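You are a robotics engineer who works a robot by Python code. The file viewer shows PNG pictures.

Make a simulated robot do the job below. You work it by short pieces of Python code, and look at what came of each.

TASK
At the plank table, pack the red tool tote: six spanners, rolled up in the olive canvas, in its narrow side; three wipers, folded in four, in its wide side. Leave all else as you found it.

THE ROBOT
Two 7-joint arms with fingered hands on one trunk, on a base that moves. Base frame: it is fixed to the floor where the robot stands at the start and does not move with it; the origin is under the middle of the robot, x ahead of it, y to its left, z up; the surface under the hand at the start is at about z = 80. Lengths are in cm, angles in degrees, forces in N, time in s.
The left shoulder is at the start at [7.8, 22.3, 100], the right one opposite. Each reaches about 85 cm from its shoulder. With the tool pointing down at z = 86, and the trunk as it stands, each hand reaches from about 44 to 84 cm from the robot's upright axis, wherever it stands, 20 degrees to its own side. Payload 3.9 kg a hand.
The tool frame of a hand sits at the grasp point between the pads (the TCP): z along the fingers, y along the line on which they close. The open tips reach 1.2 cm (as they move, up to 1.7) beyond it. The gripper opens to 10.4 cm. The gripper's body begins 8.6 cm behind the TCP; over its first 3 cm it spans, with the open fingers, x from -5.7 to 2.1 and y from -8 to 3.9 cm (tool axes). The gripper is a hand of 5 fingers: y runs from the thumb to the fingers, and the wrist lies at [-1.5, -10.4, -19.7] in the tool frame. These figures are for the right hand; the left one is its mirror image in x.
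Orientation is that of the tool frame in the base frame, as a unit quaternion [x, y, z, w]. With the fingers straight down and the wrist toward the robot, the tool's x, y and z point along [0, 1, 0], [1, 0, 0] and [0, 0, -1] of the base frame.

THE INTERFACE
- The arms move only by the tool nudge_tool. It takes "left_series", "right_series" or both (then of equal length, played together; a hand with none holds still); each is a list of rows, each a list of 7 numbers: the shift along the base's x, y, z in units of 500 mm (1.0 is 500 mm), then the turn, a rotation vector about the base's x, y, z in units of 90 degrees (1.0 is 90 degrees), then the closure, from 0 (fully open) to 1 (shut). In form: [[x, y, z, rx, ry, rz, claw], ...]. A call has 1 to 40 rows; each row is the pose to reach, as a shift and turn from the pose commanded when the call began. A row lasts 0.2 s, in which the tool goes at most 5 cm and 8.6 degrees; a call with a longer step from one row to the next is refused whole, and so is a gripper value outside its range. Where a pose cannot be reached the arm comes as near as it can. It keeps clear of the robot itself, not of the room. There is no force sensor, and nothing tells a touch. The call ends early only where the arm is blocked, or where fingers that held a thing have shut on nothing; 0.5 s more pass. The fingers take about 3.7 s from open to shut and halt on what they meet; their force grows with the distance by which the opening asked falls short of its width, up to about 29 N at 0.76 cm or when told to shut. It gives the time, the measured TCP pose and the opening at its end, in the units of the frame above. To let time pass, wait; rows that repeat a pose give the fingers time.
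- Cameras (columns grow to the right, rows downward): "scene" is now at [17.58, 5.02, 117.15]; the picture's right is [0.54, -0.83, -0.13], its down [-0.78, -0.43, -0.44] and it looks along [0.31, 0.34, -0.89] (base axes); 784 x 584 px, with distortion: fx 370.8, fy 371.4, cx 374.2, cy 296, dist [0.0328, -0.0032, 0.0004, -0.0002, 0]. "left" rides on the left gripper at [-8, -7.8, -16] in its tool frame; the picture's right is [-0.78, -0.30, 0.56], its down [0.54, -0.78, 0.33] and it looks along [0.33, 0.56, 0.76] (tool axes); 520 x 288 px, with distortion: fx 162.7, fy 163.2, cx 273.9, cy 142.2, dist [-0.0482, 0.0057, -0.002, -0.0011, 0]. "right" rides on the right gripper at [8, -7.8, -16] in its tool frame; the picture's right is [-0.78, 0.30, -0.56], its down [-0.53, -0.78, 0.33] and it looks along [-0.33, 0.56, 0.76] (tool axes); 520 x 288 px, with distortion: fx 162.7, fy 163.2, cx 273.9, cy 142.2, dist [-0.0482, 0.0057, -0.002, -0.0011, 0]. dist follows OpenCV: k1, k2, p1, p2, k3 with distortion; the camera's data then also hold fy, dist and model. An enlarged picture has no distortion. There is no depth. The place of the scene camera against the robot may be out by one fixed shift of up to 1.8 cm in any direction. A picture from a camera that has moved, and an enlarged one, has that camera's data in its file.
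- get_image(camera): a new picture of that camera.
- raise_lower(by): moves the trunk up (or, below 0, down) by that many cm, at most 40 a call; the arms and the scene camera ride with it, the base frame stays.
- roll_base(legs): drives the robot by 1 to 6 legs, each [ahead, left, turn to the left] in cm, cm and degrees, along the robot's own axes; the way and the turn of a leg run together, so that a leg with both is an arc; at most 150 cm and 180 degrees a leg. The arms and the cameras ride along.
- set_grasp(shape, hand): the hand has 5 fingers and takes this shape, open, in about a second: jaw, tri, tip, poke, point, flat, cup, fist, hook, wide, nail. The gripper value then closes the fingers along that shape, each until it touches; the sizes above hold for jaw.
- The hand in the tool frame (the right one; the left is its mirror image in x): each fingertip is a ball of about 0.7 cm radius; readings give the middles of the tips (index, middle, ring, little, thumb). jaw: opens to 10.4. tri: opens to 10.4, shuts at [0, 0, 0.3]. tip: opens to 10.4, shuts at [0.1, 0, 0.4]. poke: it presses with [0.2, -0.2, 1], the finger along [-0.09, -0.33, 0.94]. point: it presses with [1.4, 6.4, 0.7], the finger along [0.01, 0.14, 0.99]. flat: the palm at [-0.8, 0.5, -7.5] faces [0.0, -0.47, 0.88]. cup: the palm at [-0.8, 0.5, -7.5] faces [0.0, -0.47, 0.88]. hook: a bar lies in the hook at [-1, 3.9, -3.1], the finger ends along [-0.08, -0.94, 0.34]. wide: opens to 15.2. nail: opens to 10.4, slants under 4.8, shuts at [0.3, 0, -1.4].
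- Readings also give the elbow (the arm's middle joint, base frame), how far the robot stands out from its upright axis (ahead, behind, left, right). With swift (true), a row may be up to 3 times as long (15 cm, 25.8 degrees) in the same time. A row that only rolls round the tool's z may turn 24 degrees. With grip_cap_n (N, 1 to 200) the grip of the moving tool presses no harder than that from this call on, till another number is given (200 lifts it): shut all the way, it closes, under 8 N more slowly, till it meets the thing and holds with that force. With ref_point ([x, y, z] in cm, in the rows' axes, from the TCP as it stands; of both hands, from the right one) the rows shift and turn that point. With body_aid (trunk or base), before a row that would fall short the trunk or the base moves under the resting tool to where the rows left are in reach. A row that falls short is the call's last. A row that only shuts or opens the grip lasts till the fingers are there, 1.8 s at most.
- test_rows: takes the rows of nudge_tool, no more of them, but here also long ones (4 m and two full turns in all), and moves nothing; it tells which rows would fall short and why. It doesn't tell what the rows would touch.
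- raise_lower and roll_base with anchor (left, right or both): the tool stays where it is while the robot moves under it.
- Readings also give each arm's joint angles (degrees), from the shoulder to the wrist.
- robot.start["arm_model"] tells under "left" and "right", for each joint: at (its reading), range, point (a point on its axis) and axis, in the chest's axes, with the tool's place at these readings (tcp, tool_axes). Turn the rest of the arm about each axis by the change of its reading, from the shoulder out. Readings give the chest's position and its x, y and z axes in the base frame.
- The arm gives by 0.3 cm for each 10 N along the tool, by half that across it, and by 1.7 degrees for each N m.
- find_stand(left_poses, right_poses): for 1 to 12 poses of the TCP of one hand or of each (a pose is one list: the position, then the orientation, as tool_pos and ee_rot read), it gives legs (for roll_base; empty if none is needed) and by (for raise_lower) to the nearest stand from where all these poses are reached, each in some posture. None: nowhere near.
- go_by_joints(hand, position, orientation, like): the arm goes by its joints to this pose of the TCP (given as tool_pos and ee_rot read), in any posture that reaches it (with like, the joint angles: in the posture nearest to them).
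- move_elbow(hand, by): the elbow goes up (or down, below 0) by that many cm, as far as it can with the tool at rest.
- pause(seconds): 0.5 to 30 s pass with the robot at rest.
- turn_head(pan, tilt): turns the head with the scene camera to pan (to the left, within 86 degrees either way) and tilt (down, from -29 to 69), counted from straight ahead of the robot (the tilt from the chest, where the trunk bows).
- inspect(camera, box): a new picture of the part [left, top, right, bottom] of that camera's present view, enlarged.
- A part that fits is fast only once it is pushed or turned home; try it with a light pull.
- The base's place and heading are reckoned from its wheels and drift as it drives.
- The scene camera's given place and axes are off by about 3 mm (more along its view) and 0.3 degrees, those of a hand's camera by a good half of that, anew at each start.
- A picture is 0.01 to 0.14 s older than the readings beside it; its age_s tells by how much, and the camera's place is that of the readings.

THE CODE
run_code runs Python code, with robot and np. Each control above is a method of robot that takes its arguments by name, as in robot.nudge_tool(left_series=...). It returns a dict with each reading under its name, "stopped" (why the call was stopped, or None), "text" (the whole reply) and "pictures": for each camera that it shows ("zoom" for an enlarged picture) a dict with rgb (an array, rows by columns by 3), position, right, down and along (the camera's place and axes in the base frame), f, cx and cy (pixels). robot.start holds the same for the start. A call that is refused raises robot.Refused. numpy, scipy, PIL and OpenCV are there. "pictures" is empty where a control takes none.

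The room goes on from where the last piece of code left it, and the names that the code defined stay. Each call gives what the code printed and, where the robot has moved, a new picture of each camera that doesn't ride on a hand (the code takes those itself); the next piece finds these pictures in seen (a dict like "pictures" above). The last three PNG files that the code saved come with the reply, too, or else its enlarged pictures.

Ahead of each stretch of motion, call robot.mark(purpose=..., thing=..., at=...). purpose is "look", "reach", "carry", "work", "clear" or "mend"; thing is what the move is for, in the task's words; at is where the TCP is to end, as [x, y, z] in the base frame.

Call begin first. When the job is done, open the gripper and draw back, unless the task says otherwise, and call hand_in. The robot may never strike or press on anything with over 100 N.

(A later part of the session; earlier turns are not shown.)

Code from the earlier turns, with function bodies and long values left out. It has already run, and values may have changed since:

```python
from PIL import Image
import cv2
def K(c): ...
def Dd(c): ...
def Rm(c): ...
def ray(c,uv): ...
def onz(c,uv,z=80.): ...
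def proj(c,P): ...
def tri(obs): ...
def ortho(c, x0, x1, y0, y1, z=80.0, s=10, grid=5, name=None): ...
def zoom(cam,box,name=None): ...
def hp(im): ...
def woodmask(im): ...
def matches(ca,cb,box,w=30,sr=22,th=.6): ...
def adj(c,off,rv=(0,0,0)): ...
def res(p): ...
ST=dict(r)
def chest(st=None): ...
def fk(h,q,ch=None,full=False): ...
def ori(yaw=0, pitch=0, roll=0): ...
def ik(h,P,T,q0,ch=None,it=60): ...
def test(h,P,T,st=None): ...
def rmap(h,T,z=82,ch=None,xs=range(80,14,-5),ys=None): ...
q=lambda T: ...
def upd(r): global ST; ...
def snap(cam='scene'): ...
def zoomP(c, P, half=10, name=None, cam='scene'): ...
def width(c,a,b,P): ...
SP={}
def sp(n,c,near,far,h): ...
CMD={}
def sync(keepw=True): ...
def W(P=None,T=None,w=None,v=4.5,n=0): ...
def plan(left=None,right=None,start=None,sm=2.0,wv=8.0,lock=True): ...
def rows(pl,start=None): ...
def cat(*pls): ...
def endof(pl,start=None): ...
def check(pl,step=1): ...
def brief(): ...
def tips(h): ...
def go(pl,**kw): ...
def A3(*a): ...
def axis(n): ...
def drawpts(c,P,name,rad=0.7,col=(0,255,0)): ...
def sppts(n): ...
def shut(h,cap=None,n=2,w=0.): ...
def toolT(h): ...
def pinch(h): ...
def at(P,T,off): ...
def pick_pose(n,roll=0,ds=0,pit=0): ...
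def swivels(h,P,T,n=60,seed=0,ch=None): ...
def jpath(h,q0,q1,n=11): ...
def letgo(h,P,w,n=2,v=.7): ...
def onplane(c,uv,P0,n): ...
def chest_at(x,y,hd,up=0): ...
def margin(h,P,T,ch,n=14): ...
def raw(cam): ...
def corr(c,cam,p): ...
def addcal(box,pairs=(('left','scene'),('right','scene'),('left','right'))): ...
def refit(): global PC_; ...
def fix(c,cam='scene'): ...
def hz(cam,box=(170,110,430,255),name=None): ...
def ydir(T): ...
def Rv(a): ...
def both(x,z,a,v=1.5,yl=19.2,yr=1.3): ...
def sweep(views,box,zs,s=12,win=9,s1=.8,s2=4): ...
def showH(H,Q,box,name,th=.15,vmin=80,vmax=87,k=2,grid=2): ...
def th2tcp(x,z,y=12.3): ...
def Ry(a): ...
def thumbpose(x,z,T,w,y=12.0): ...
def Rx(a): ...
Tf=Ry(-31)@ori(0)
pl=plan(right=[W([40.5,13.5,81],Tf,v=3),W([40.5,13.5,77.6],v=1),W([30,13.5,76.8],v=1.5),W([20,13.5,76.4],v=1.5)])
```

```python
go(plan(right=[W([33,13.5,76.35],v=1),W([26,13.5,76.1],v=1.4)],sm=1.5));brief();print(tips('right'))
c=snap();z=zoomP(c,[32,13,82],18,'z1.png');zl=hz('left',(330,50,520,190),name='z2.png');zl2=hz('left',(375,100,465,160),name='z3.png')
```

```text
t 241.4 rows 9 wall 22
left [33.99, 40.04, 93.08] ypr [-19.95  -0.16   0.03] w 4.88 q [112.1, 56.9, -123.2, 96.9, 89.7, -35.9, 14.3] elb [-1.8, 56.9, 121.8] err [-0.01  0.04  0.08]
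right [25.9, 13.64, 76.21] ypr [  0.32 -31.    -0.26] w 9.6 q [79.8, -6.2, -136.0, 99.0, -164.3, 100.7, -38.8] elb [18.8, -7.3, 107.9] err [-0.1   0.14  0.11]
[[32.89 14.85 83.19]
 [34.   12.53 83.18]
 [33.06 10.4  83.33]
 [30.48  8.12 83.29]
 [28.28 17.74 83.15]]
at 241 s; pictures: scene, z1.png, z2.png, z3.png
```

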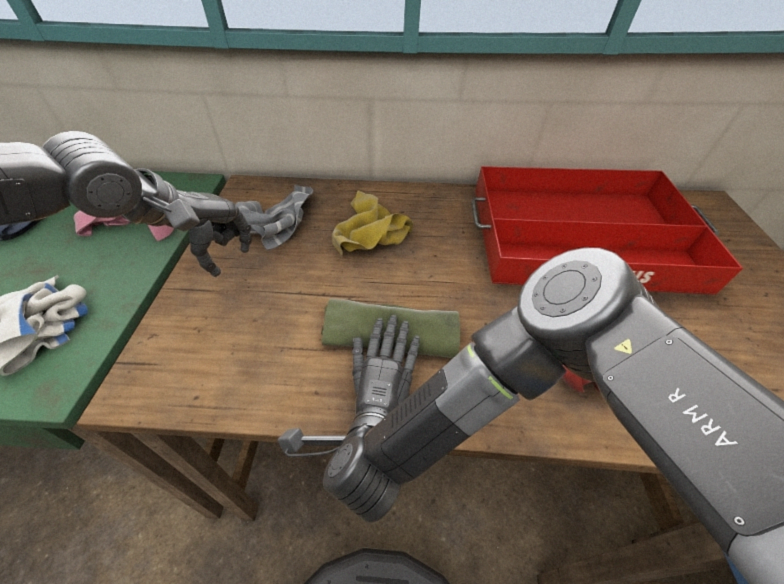

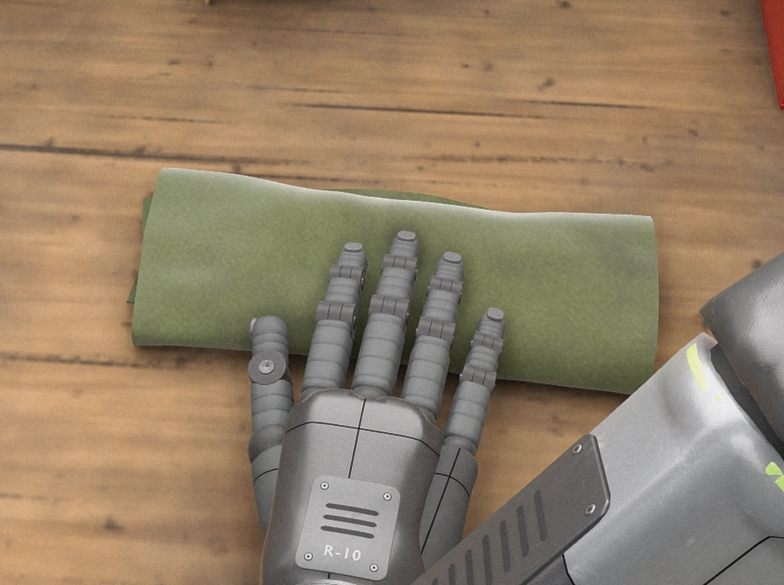

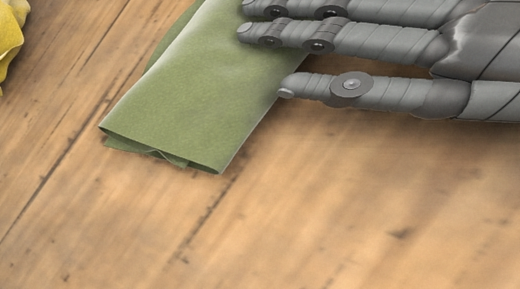

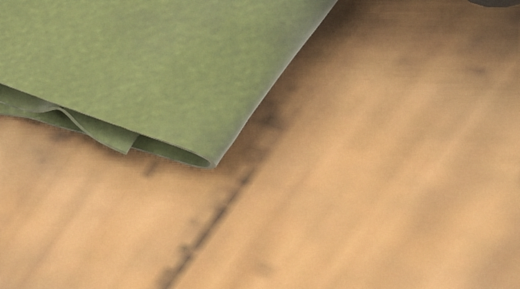

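```python
pl=plan(right=[W([24.5,13.5,75.8],v=1),W([19.5,13.5,75.7],v=1.4)],sm=1.5);t=check(pl);assert 'every row' in t['text']
go(pl);brief();print(tips('right'))
c=snap();z=zoomP(c,[30,13,82],18,'z1.png');zl=hz('left',(350,50,520,190),name='z2.png');zl2=hz('left',(380,105,470,155),name='z3.png')
print(onz(z,[(0,0)]))
```

```text
rows 7 step 1 | every row is in reach
t 243.3 rows 7 wall 12
left [33.99, 40.04, 93.08] ypr [-19.95  -0.16   0.03] w 4.88 q [112.0, 56.9, -123.2, 96.9, 89.7, -35.9, 14.3] elb [-1.8, 56.9, 121.8] err [-0.01  0.04  0.08]
right [19.39, 13.64, 75.81] ypr [  0.14 -31.    -0.21] w 9.6 q [75.3, -10.2, -136.9, 104.1, -163.6, 111.2, -35.5] elb [17.4, -5.2, 105.6] err [-0.11  0.14  0.11]
[[26.38 14.83 82.79]
 [27.46 12.55 83.03]
 [26.54 10.38 82.93]
 [23.96  8.1  82.89]
 [21.79 17.73 82.76]]
[47.27 38.66 80.  ]
at 243 s; pictures: scene, z1.png, z2.png, z3.png
```

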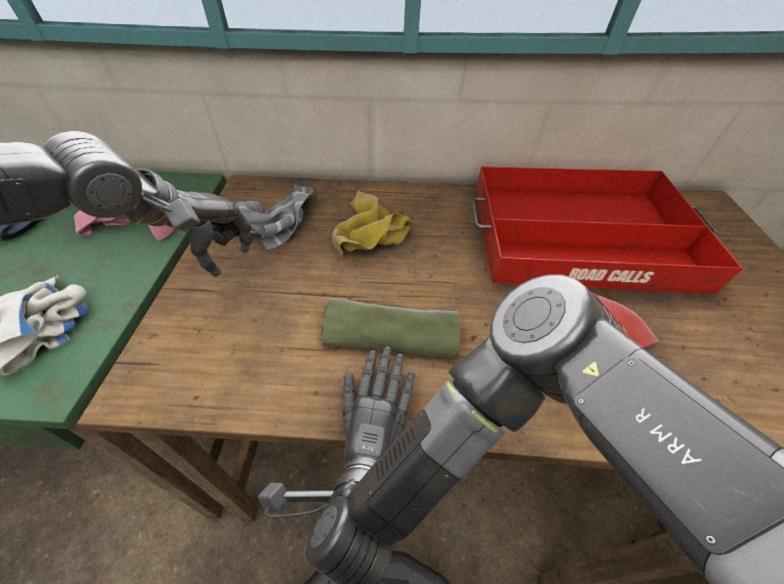

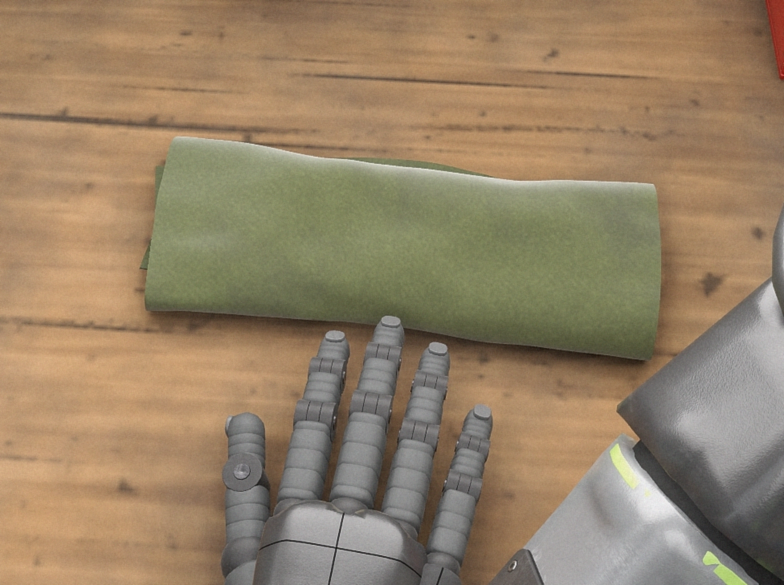

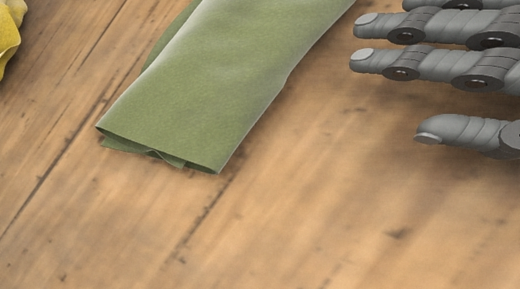

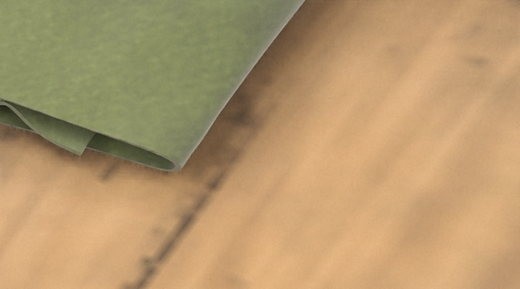

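```python
Tf2=Ry(-27)@ori(0);ft=np.array([[1.25,9.6,-2.47],[-1.15,10.47,-1.92]])@Tf2.T;print(ft)
def fpose(x,z): return A3(x-ft[1,0],13.5,z-ft[1,2])
pl=plan(right=[W(fpose(29,85.5),Tf2,v=2.5),W(fpose(40.5,85),v=3.5),W(fpose(41.3,82.65),v=1),W(fpose(33,82.55),v=1.3)],sm=1.5);t=check(pl);assert 'every row' in t['text']
go(pl);brief();print(tips('right'))
c=snap();z=zoomP(c,[30,13,82],18,'z1.png');zl=hz('left',(350,50,520,190),name='z2.png');zl2=hz('left',(375,105,465,165),name='z3.png')
```

```text
[[ 7.43  1.25  6.56]
 [ 8.46 -1.15  6.46]]
rows 16 step 1 | every row is in reach
t 247.0 rows 16 wall 29
left [33.98, 40.04, 93.09] ypr [-19.95  -0.09  -0.07] w 4.88 q [112.2, 57.0, -123.2, 97.0, 89.7, -36.0, 14.3] elb [-1.8, 57.0, 121.8] err [-0.02  0.04  0.09]
right [24.61, 13.63, 76.38] ypr [  0.38 -27.58  -0.51] w 9.6 q [79.2, -4.2, -132.5, 101.8, -163.8, 100.8, -41.9] elb [19.0, -8.3, 107.5] err [0.07 0.13 0.29]
[[31.99 14.86 83.17]
 [33.09 12.58 83.11]
 [32.18 10.41 83.07]
 [29.67  8.24 83.22]
 [27.37 17.8  83.18]]
at 247 s; pictures: scene, z1.png, z2.png, z3.png
```

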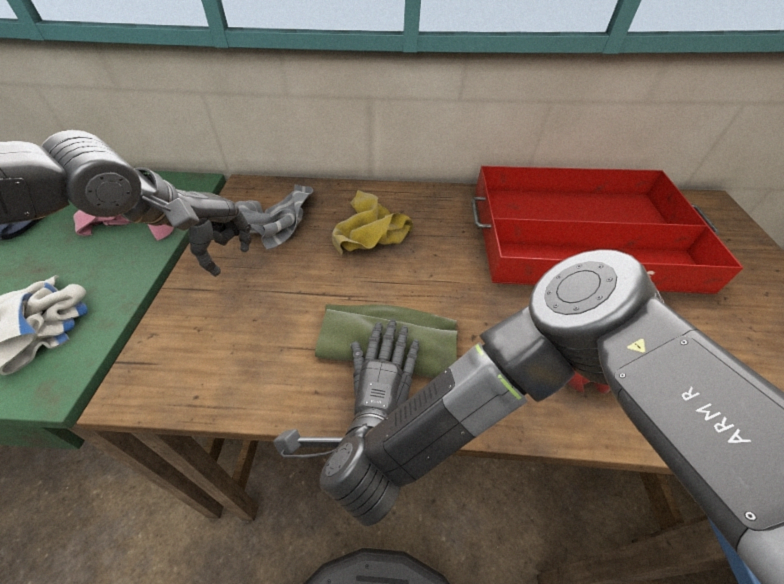

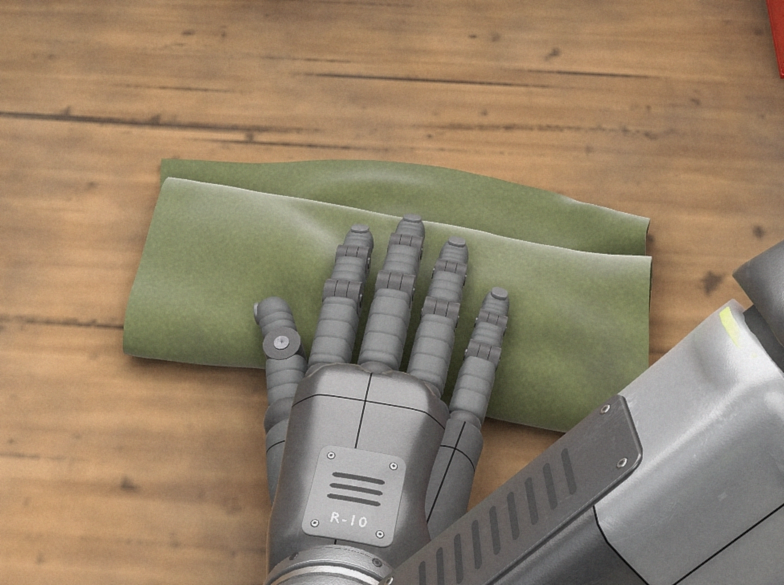

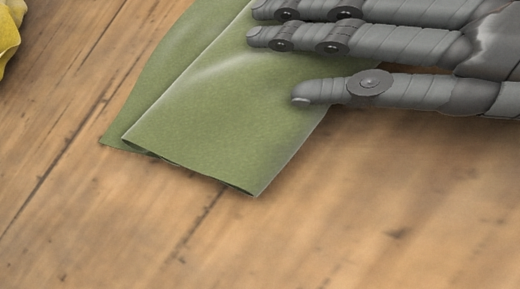

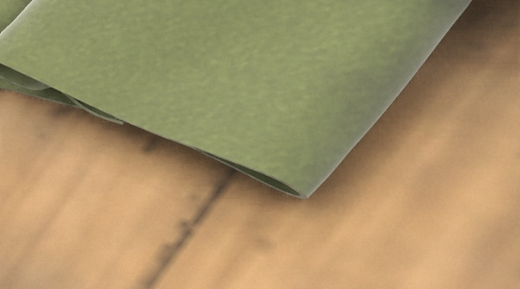

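```python
T0=ori(-1)
pl=plan(right=[W(CMD['right'][0]+[0.3,0,3],v=2),W([29.3,13,87],T0,v=3.5)],sm=1.5);t=check(pl);assert 'every row' in t['text']
go(pl);upd(robot.set_grasp(shape='jaw',hand='right'));CMD['right'][2]=10.4
c=snap();z=zoomP(c,[30,13,82],18,'z1.png');zl=hz('left',(350,0,520,190),name='z2.png');zr=hz('right',(130,100,400,288))
a=ortho(zl,20,44,-2,28,z=81.0,s=24,grid=2);b=ortho(z,20,44,-2,28,z=81.0,s=24,grid=2);d=ortho(zr,20,44,-2,28,z=81.0,s=24,grid=2);Image.fromarray(np.vstack([np.hstack([a,b]),np.hstack([d,d*0])])).save('o0.png')
```

```text
rows 7 step 1 | every row is in reach
t 249.0 rows 7 wall 10
at 250 s; pictures: scene, z1.png, z2.png, o0.png
```

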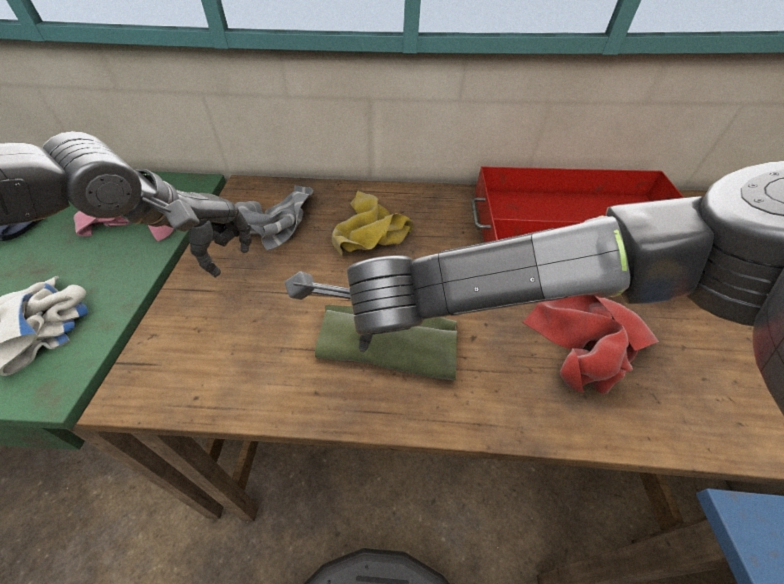

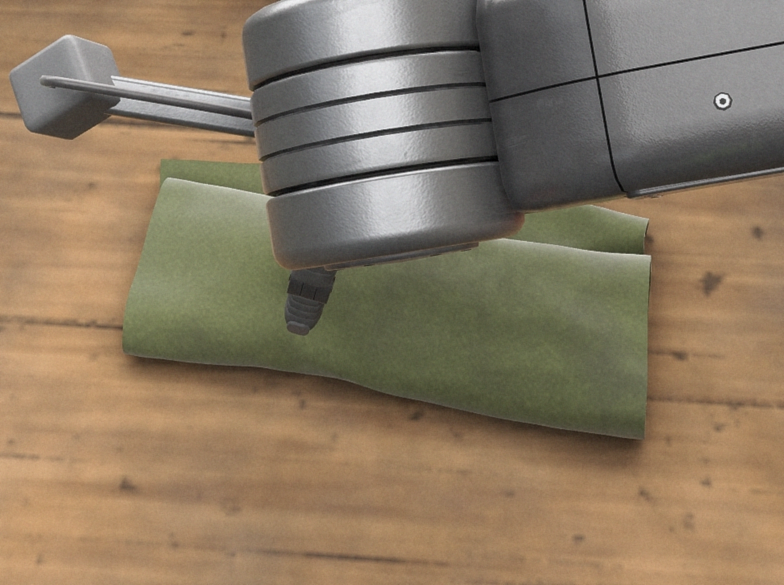

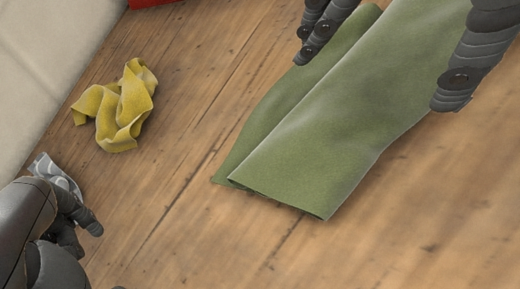

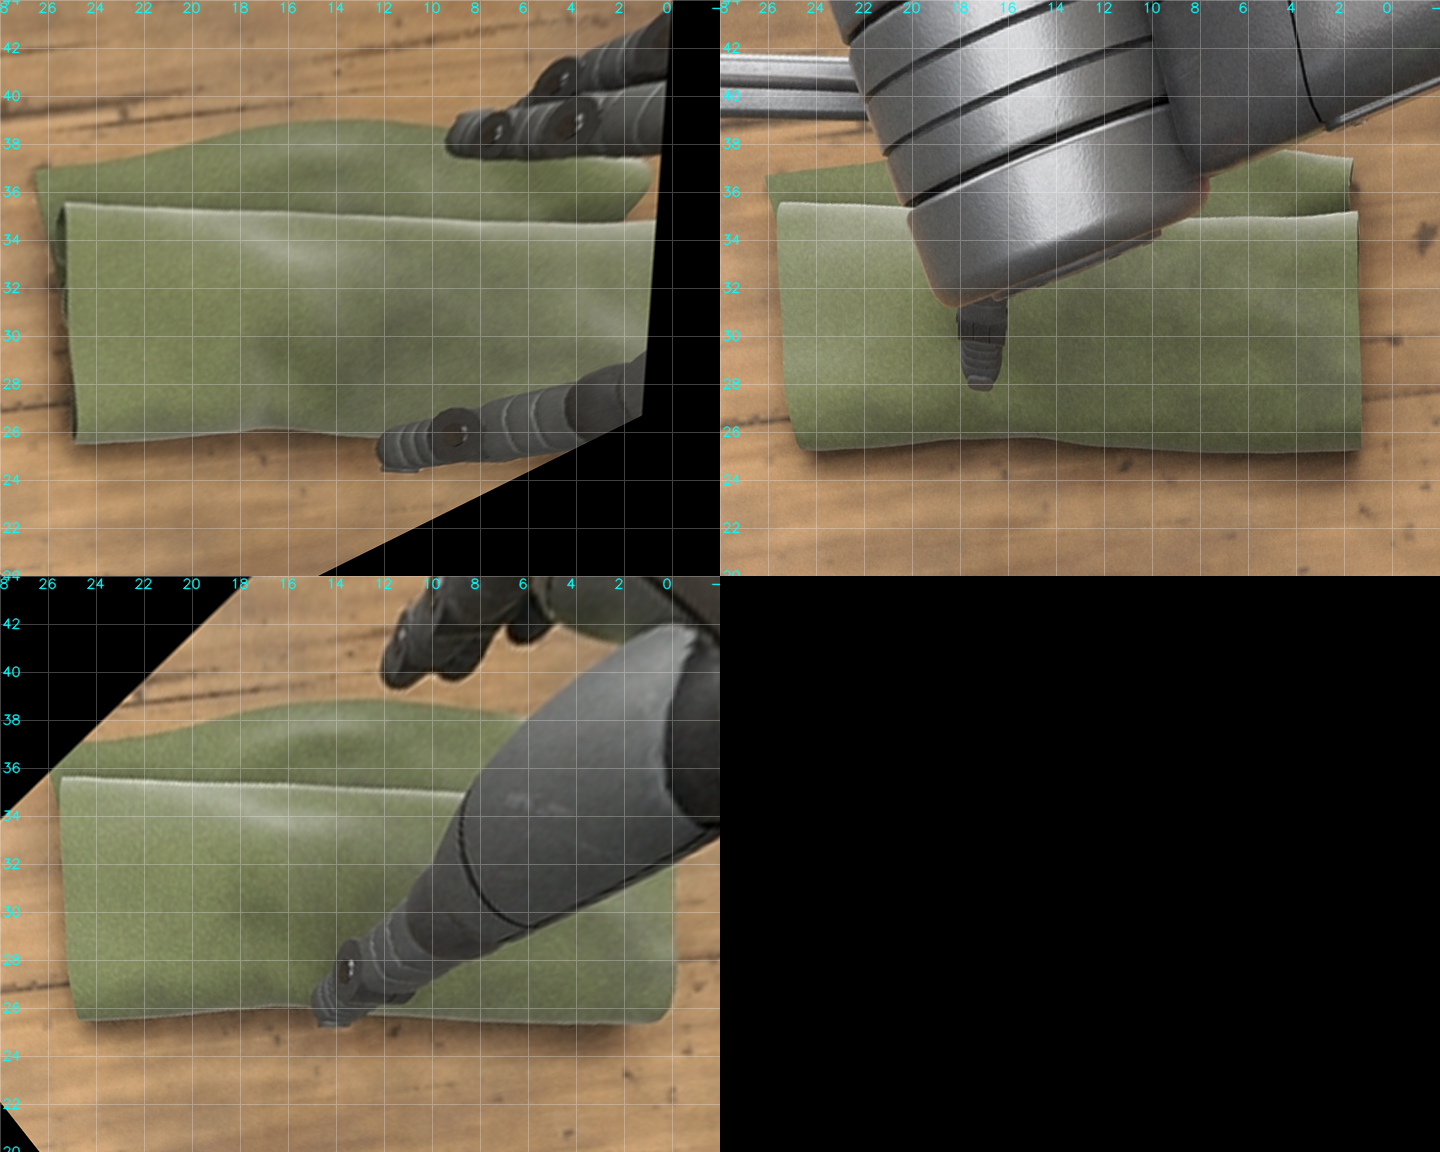

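```python
g0=A3(30.2,13.6,81.25);g1=A3(33.1,13.55,81.25)
pl=plan(right=[W(g0+[0,0,4.5],v=1),W(g0+[0,0,1],v=1.5),W(g0,v=.8),W(g0+[-.1,0,0],w=9.3),W(g1,w=3.6),W(w=2.5)],sm=1);t=check(pl);assert 'every row' in t['text']
go(pl,grip_cap_n=16);brief();print(tips('right'))
c=snap();z=zoomP(c,[32,13,82],18,'z1.png');zl=hz('left',(340,30,520,170),name='z2.png');zr=hz('right',(70,70,450,282),name='z3.png')
```

```text
rows 21 step 1 | every row is in reach
t 255.6 rows 21 wall 38
left [33.99, 40.03, 93.07] ypr [-19.95  -0.09  -0.07] w 4.88 q [112.0, 57.0, -123.2, 97.0, 89.6, -35.8, 14.3] elb [-1.8, 57.0, 121.9] err [-0.01  0.03  0.07]
right [33.08, 13.65, 81.43] ypr [-0.81 -0.32  0.  ] w 3.58 q [87.0, 10.1, -111.0, 92.0, -135.9, 74.0, -74.9] elb [20.9, -15.9, 112.6] err [-0.02  0.1   0.18]
[[35.02 14.1  81.  ]
 [34.82 12.51 81.05]
 [34.61 10.81 81.32]
 [34.29  9.32 82.66]
 [29.16 13.87 81.16]]
at 256 s; pictures: scene, z1.png, z2.png, z3.png
```

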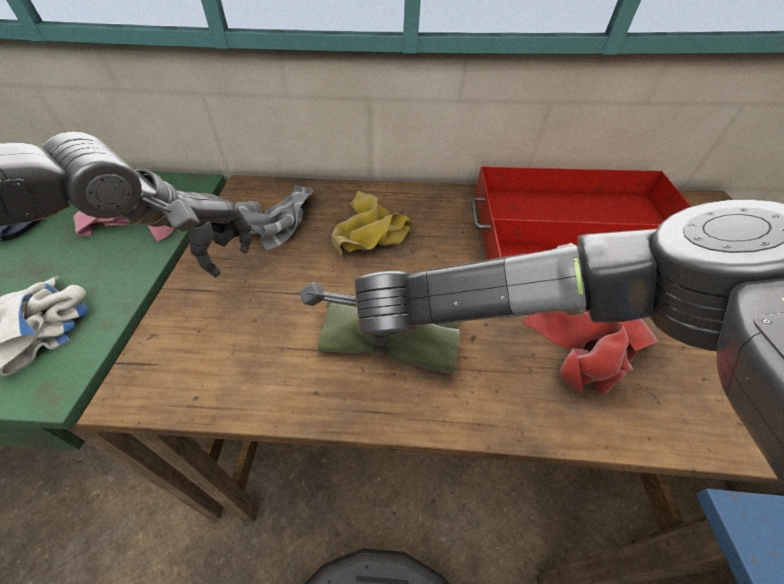

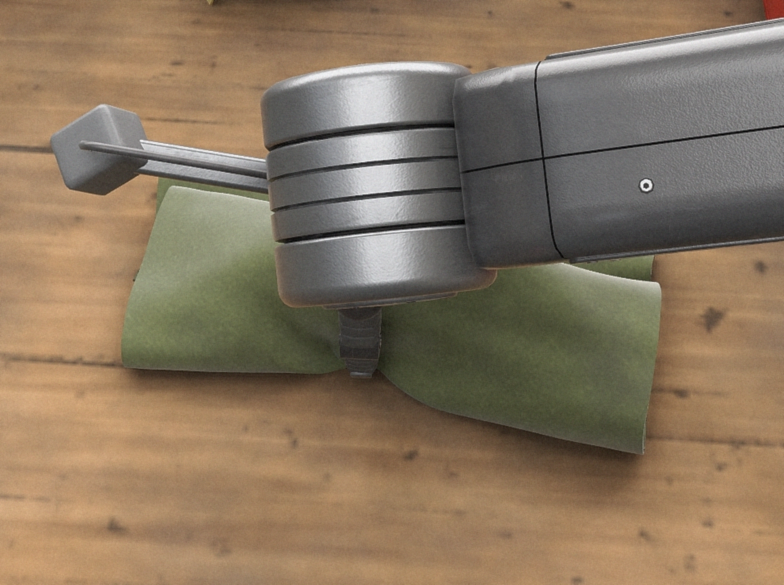

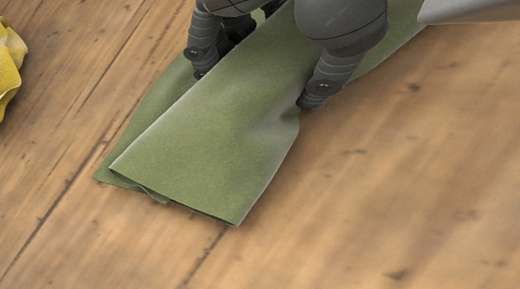

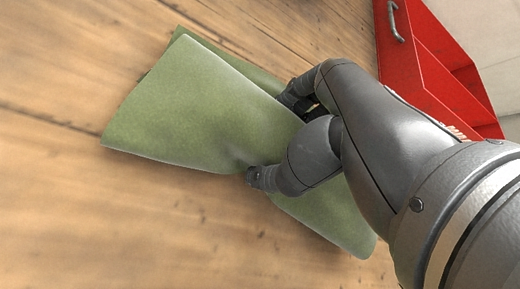

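```python
fo=np.array(ST['right_fingertips'])[:2].mean(0);fo[0]=0;print(fo)
def fp(x,z,a,v=1): T=Ry(a)@T0;return W(A3(x-.0,13.55,z-.15)-T@fo,T,v=v)
pl=plan(right=[fp(34.5,81.9,20,.6),fp(33,82.3,44),fp(29.8,82.0,46,.9)],wv=5,sm=1.5);t=check(pl);assert 'every row' in t['text']
go(pl);brief();print(tips('right'))
c=snap();z=zoomP(c,[30,13,82],18,'z1.png');zl=hz('left',(340,30,520,190),name='z2.png');zr=hz('right',(70,70,450,282),name='z3.png')
```

```text
[0.   1.84 0.42]
rows 14 step 1 | every row is in reach
t 261.5 rows 14 wall 28
left [33.99, 40.04, 93.07] ypr [-19.95  -0.09  -0.07] w 4.88 q [112.1, 57.1, -123.3, 97.0, 89.6, -35.8, 14.4] elb [-1.9, 57.0, 121.9] err [-0.01  0.04  0.07]
right [28.74, 13.77, 83.6] ypr [-1.1  45.84 -0.73] w 0.27 q [82.9, 6.1, -96.0, 61.9, -87.5, 83.6, -116.9] elb [20.5, -13.5, 110.8] err [-0.08  0.19  0.14]
[[28.49 14.41 83.43]
 [28.36 12.63 83.4 ]
 [29.64 10.92 82.63]
 [29.66  9.57 84.32]
 [27.22 13.82 84.85]]
at 262 s; pictures: scene, z1.png, z2.png, z3.png
```

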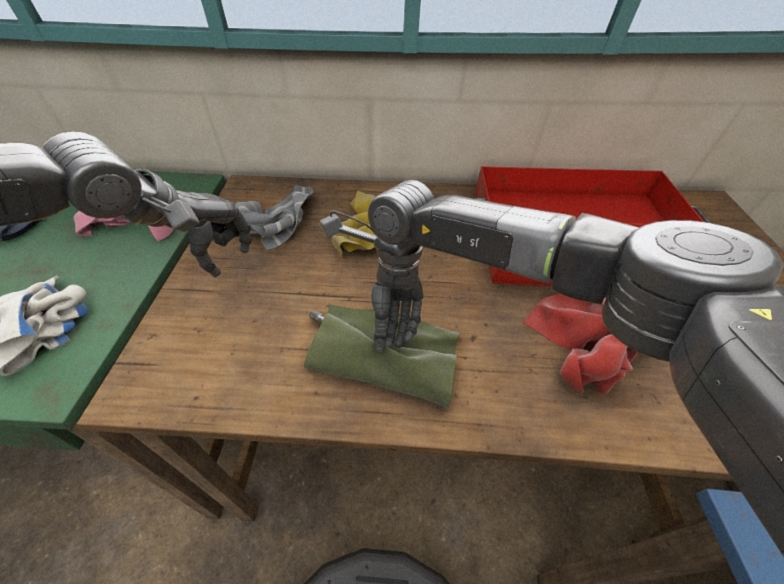

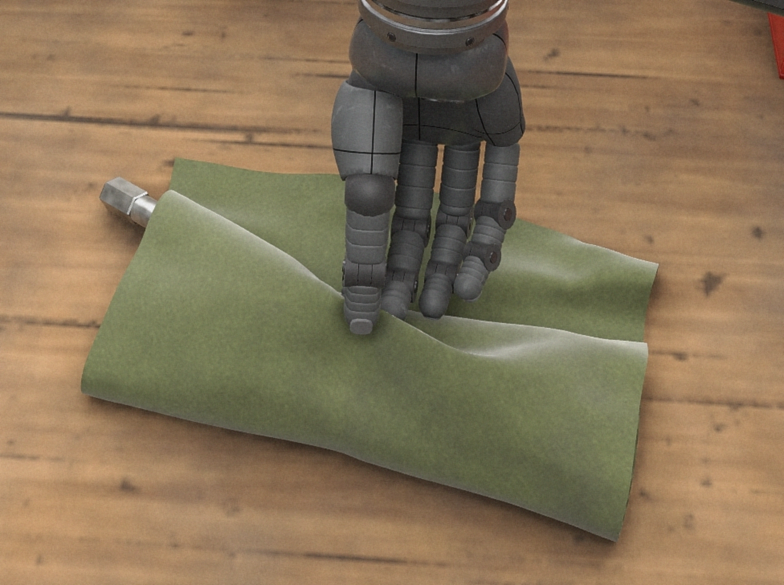

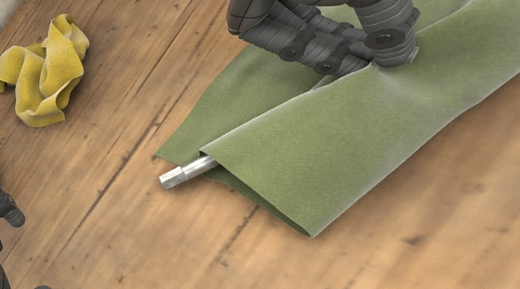

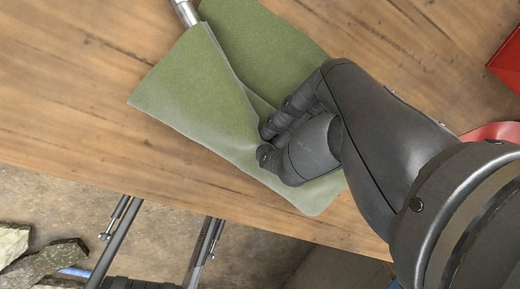

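```python
print('rod end',tri([(z,(106,190)),(zl,(162,182))]),'at cloth',tri([(z,(150,212)),(zl,(213,161))]))
print('near fold L',tri([(z,(82,392)),(zl,(314,237)),(zr,(127,103))]),'R',onz(z,(617,542),80.5),'far fold R',onz(z,(647,344),81.5),'tail',onz(z,[(175,157),(657,264)],80.2))
zl2=hz('left',(385,105,475,170),name='z2.png');zr2=hz('right',(150,50,330,190),name='z3.png')
ortho(z,16,44,-4,34,z=81,s=22,grid=2,name='o0.png');
```

```text
rod end (array([34.25, 28.15, 81.14]), [0.13427634715463954, 0.13427634715464506]) at cloth (array([31.47, 24.93, 83.41]), [0.04596103057632094, 0.045961030576323045])
near fold L (array([23.13, 25.96, 80.81]), [0.06097661475887914, 0.06681488691815786, 0.06593614952809937]) R [20.61  2.06 80.5 ] far fold R [29.83  1.42 81.5 ] tail [[37.56 25.7  80.2 ]
 [35.35  0.99 80.2 ]]
at 262 s; pictures: z2.png, z3.png, o0.png
```

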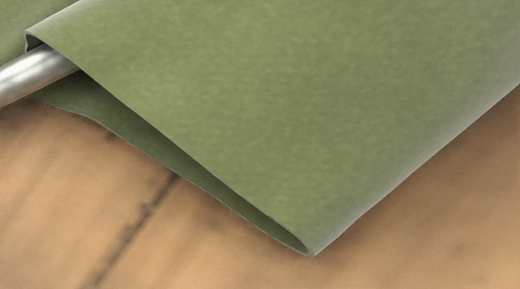

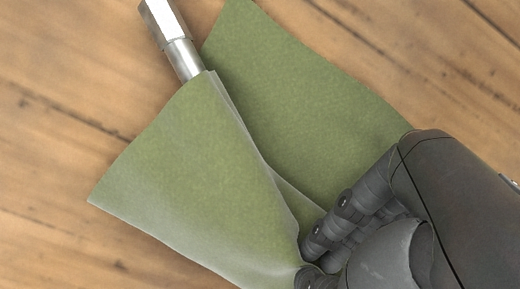

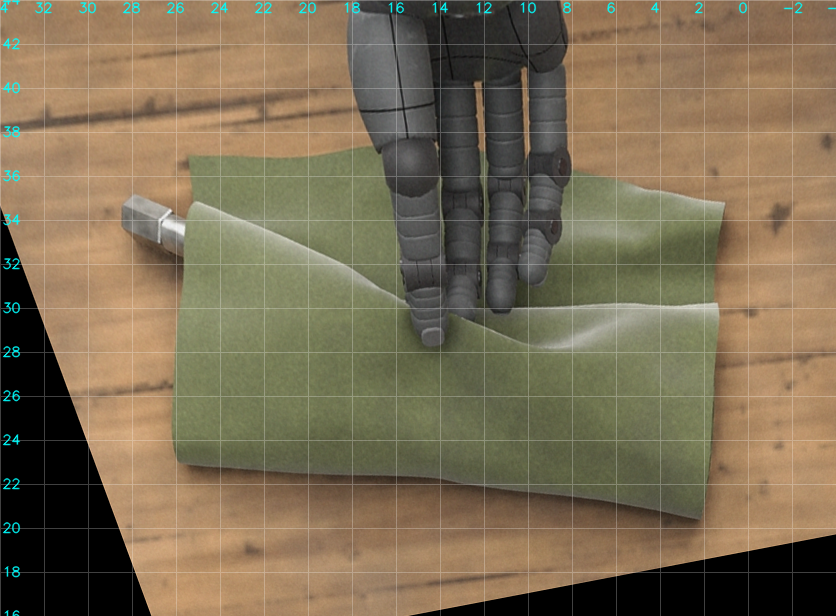

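```python
CMD['right'][2]=0
robot.mark(purpose='mend',thing='olive canvas',at=[19,13.6,88])
pl=plan(right=[W([28,13.6,86.3],Ry(40)@T0,v=1),W([24.5,13.6,89],Ry(32)@T0,v=1.3),W([20,13.6,89],Ry(25)@T0,v=1.5)],wv=5,sm=1.5);t=check(pl);assert 'every row' in t['text']
go(pl);brief()
c=snap();z=zoomP(c,[27,14,82],18,'z1.png');zl=hz('left',(340,50,520,210),name='z2.png');zr=hz('right',(70,50,450,262),name='z3.png')
```

```text
rows 11 step 1 | every row is in reach
t 265.1 rows 11 wall 17
left [33.99, 40.04, 93.08] ypr [-19.95  -0.09  -0.07] w 4.88 q [112.0, 57.0, -123.2, 97.0, 89.6, -35.8, 14.3] elb [-1.8, 57.0, 121.9] err [-0.01  0.04  0.08]
right [19.97, 13.78, 89.1] ypr [-1.09 25.16 -0.41] w 0.0 q [92.9, 13.2, -99.4, 104.6, -103.9, 83.3, -79.1] elb [21.1, -17.6, 116.4] err [-0.03  0.18  0.1 ]
at 265 s; pictures: scene, z1.png, z2.png, z3.png
```

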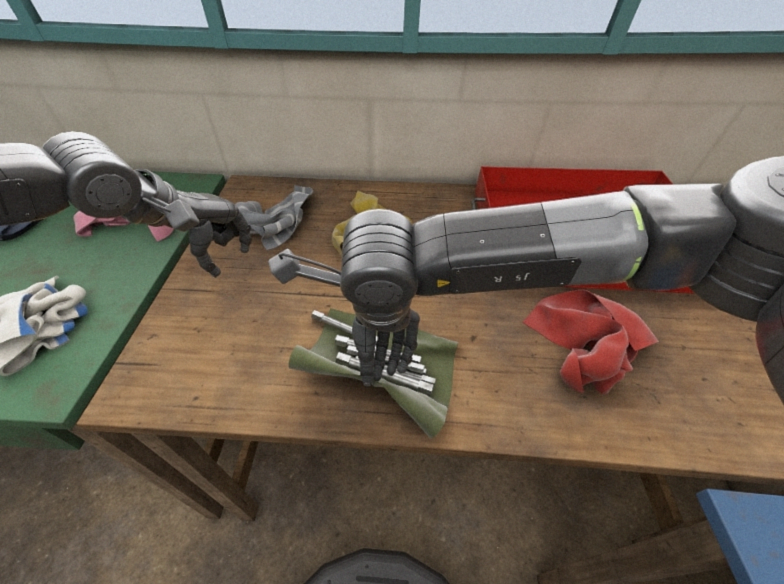

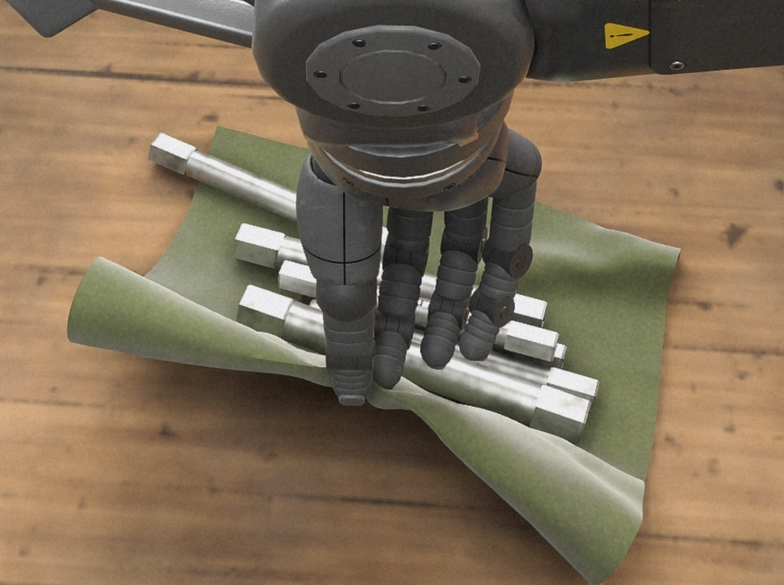

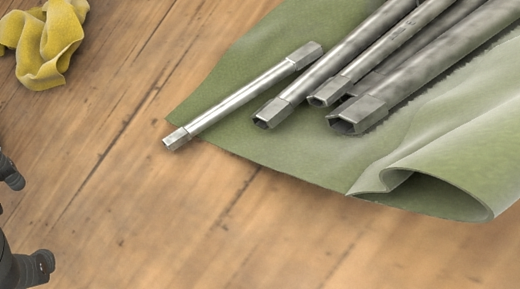

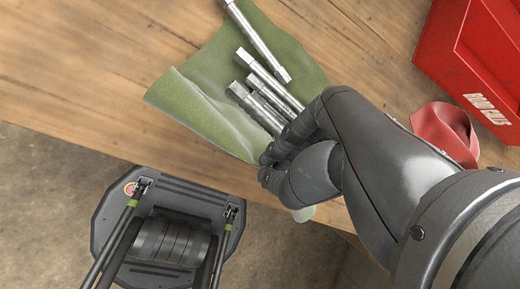

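```python
zl=hz('left',(370,60,520,160),name='z2.png');zr=hz('right',(190,40,340,160),name='z3.png');z=zoomP(c,[29,14,81],16,'z1.png')
a=ortho(zl,18,42,-2,32,z=81,s=22,grid=2);b=ortho(zr,18,42,-2,32,z=81,s=22,grid=2);d=ortho(z,18,42,-2,32,z=81,s=22,grid=2);e=ortho(snap('left'),18,42,-2,32,z=81,s=22,grid=2)
Image.fromarray(np.vstack([np.hstack([a,b]),np.hstack([d,e])])).save('o0.png')
```

```text
at 265 s; pictures: z3.png, z1.png, o0.png
```

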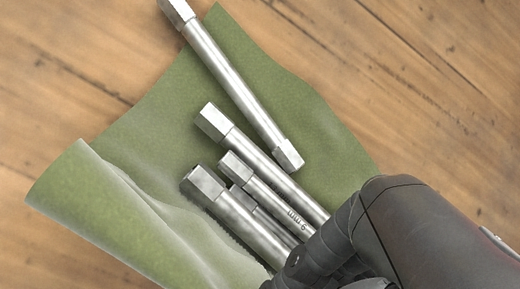

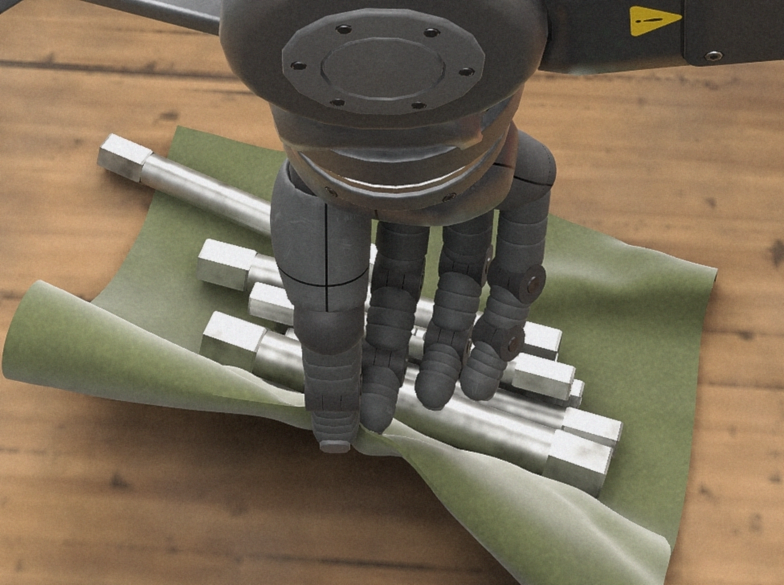

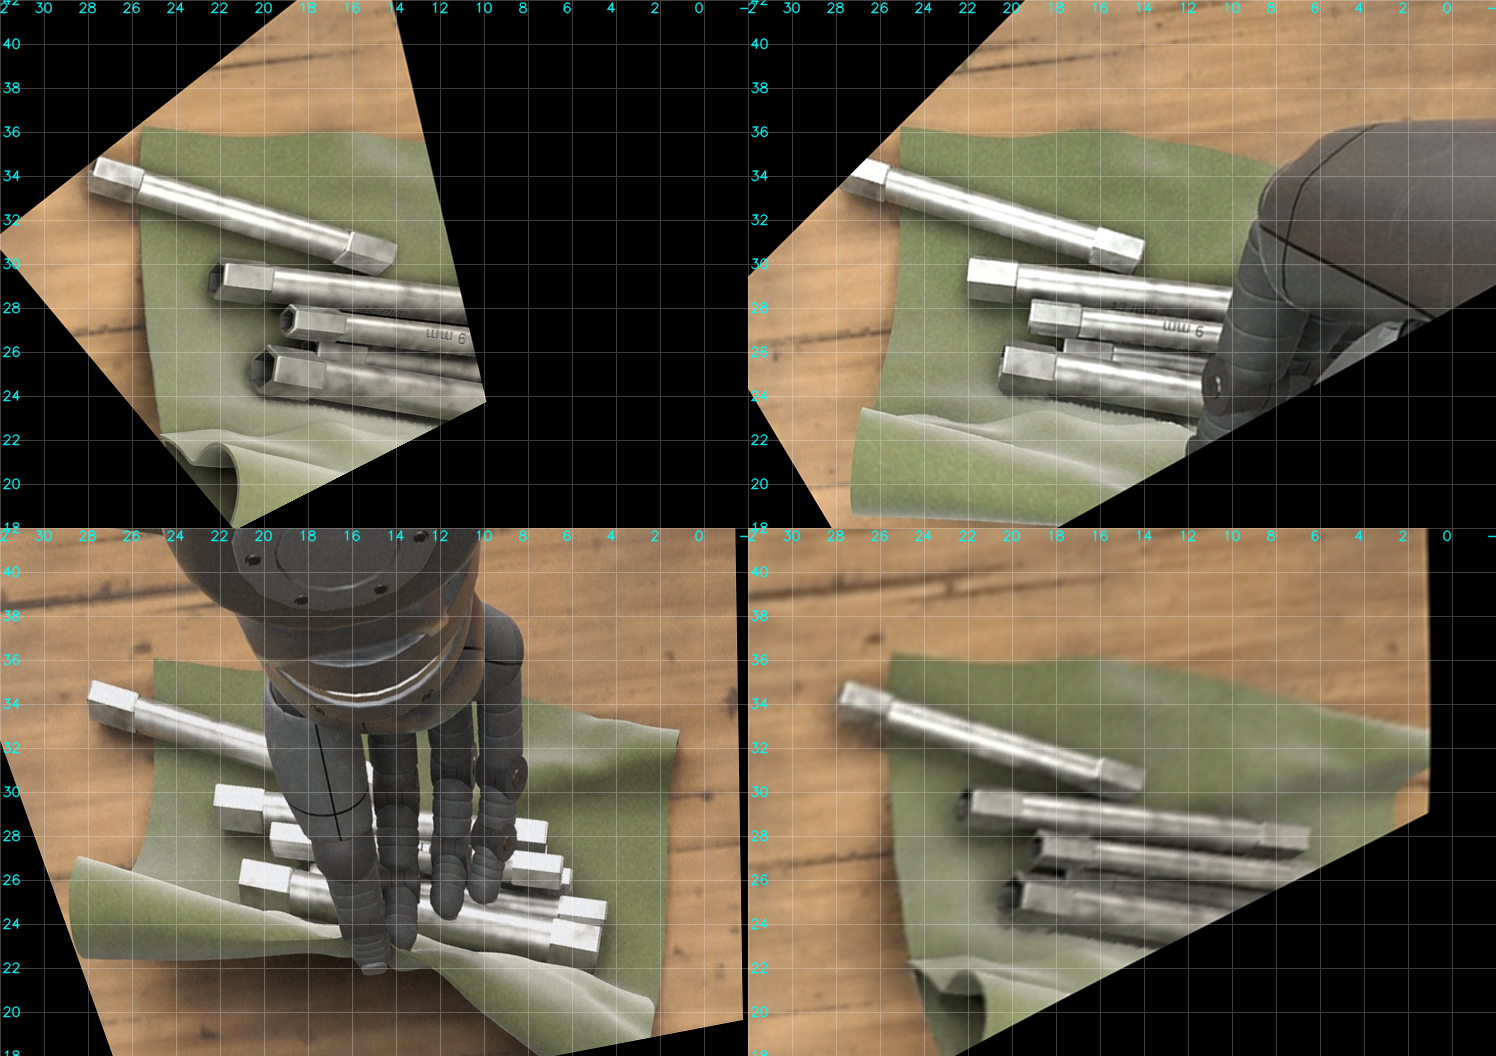

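```python
brief()
```

```text
left [33.99, 40.04, 93.08] ypr [-19.95  -0.09  -0.07] w 4.88 q [112.0, 57.0, -123.2, 97.0, 89.6, -35.8, 14.3] elb [-1.8, 57.0, 121.9] err [-0.01  0.04  0.08]
right [19.97, 13.78, 89.1] ypr [-1.09 25.16 -0.41] w 0.0 q [92.9, 13.2, -99.4, 104.6, -103.9, 83.3, -79.1] elb [21.1, -17.6, 116.4] err [-0.03  0.18  0.1 ]
at 265 s; pictures: none, as the robot has not moved
```

```python
c=snap('scene');Image.fromarray(c['rgb']).save('s.png')
cl=snap('left');cr=snap('right')
a=np.vstack([cv2.resize(cl['rgb'],None,fx=2,fy=2,interpolation=cv2.INTER_CUBIC),cv2.resize(cr['rgb'],None,fx=2,fy=2,interpolation=cv2.INTER_CUBIC)])
Image.fromarray(a).save('h.png')
z=zoomP(c,(27,14,81),20,'z.png')
print(c['position'],cl['position'],cr['position'])
```

```text
[ -5.86   8.23 134.77] [ 23.94  35.24 109.05] [ 19.86  21.84 107.03]
at 265 s; pictures: s.png, h.png, z.png
```

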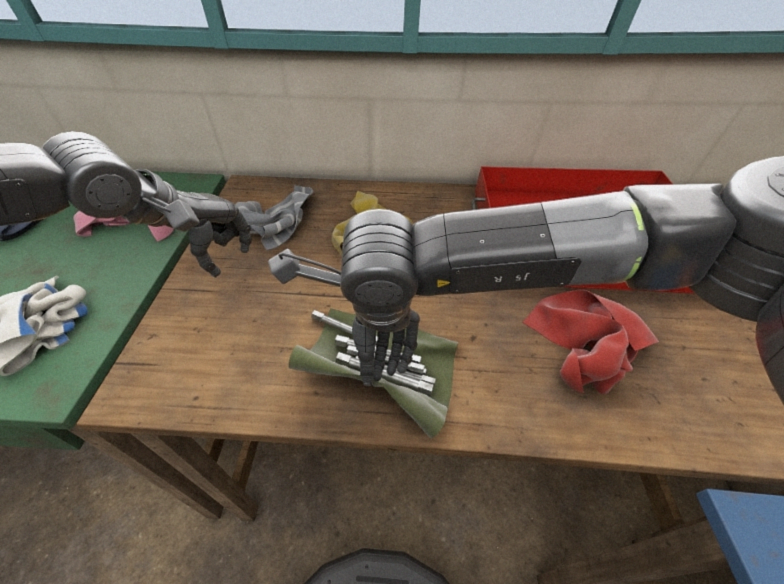

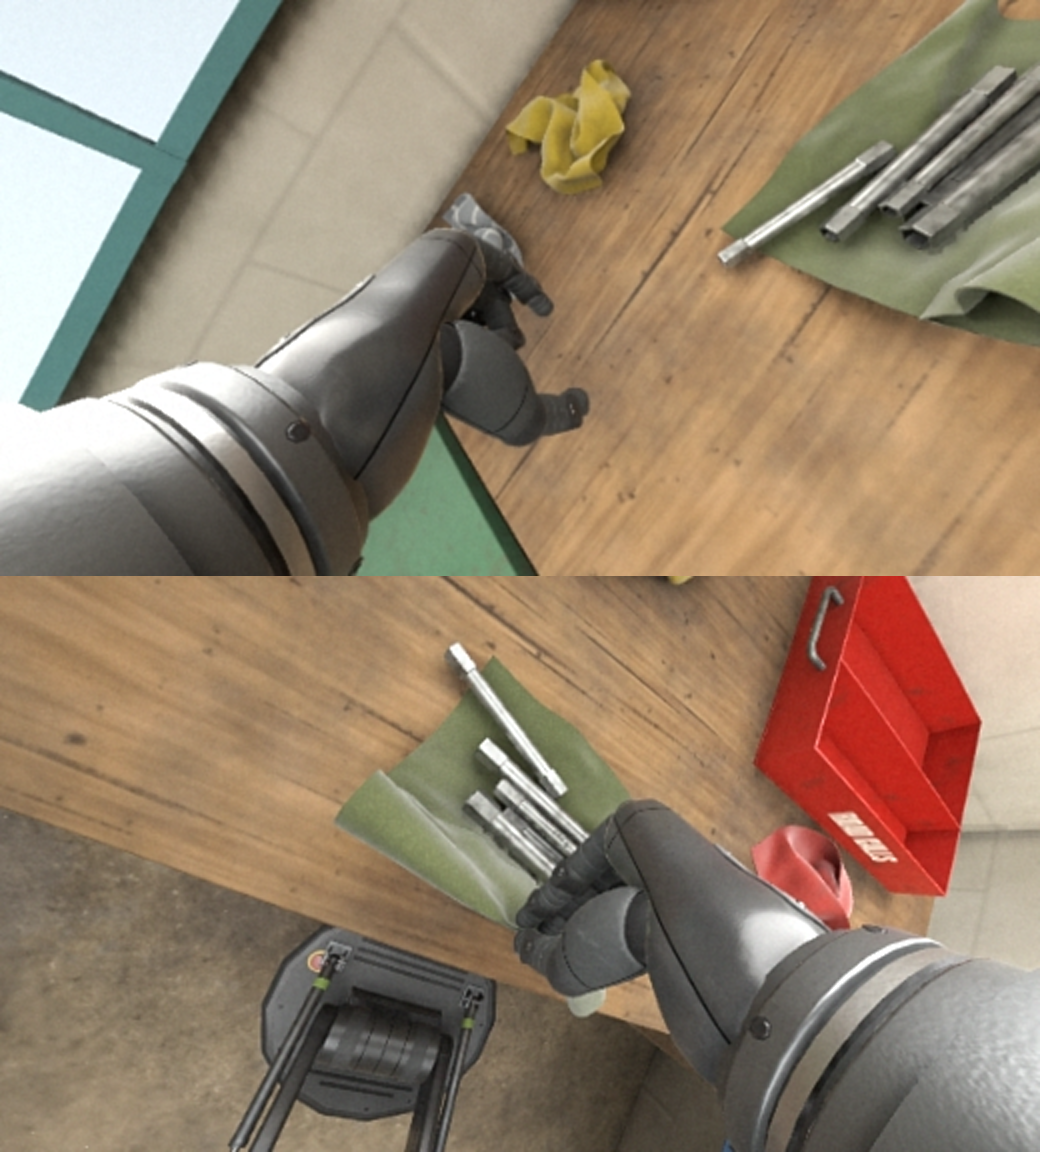

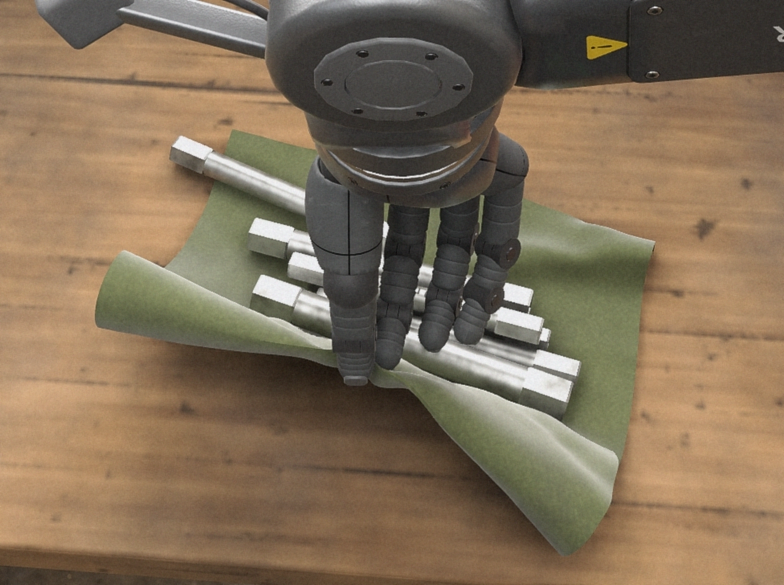

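```python
zl=hz('left',(350,0,520,150),'zl.png')
zr=hz('right',(190,20,340,170),'zr.png')
zs=zoomP(c,(29,6,81),9,'zs.png')
print(zl['rgb'].shape,zr['rgb'].shape)
print({k:(np.round(v['c'],1) if 'c' in v else None,{a:b for a,b in v.items() if a not in('c',)}) for k,v in SP.items()})
```

```text
(289, 520, 3) (289, 520, 3)
{'C': (array([51.5, 32.6, 80.9]), {'yaw': np.float64(11.918999346790244), 'L': np.float64(14.851518186081863), 'h': 1.75}), 'E': (array([73.6, 12.2, 81. ]), {'yaw': np.float64(-0.9431100283844481), 'L': np.float64(15.894592556617923), 'h': 1.95}), 'F': (array([72.8,  4.8, 80.6]), {'yaw': np.float64(9.615450291703066), 'L': np.float64(12.427433176154928), 'h': 1.2}), 'B': (array([31.1, 36.7, 80.7]), {'yaw': 76.5, 'L': np.float64(13.355888253365645), 'h': 1.42}), 'A': (array([25.9, 52.4, 80.8]), {'yaw': 7.5, 'L': np.float64(13.72382012507094), 'h': 1.55}), 'D': (array([74.7, 19.1, 80.6]), {'yaw': 6.7, 'L': 12.9, 'h': 1.3})}
at 265 s; pictures: zl.png, zr.png, zs.png
```

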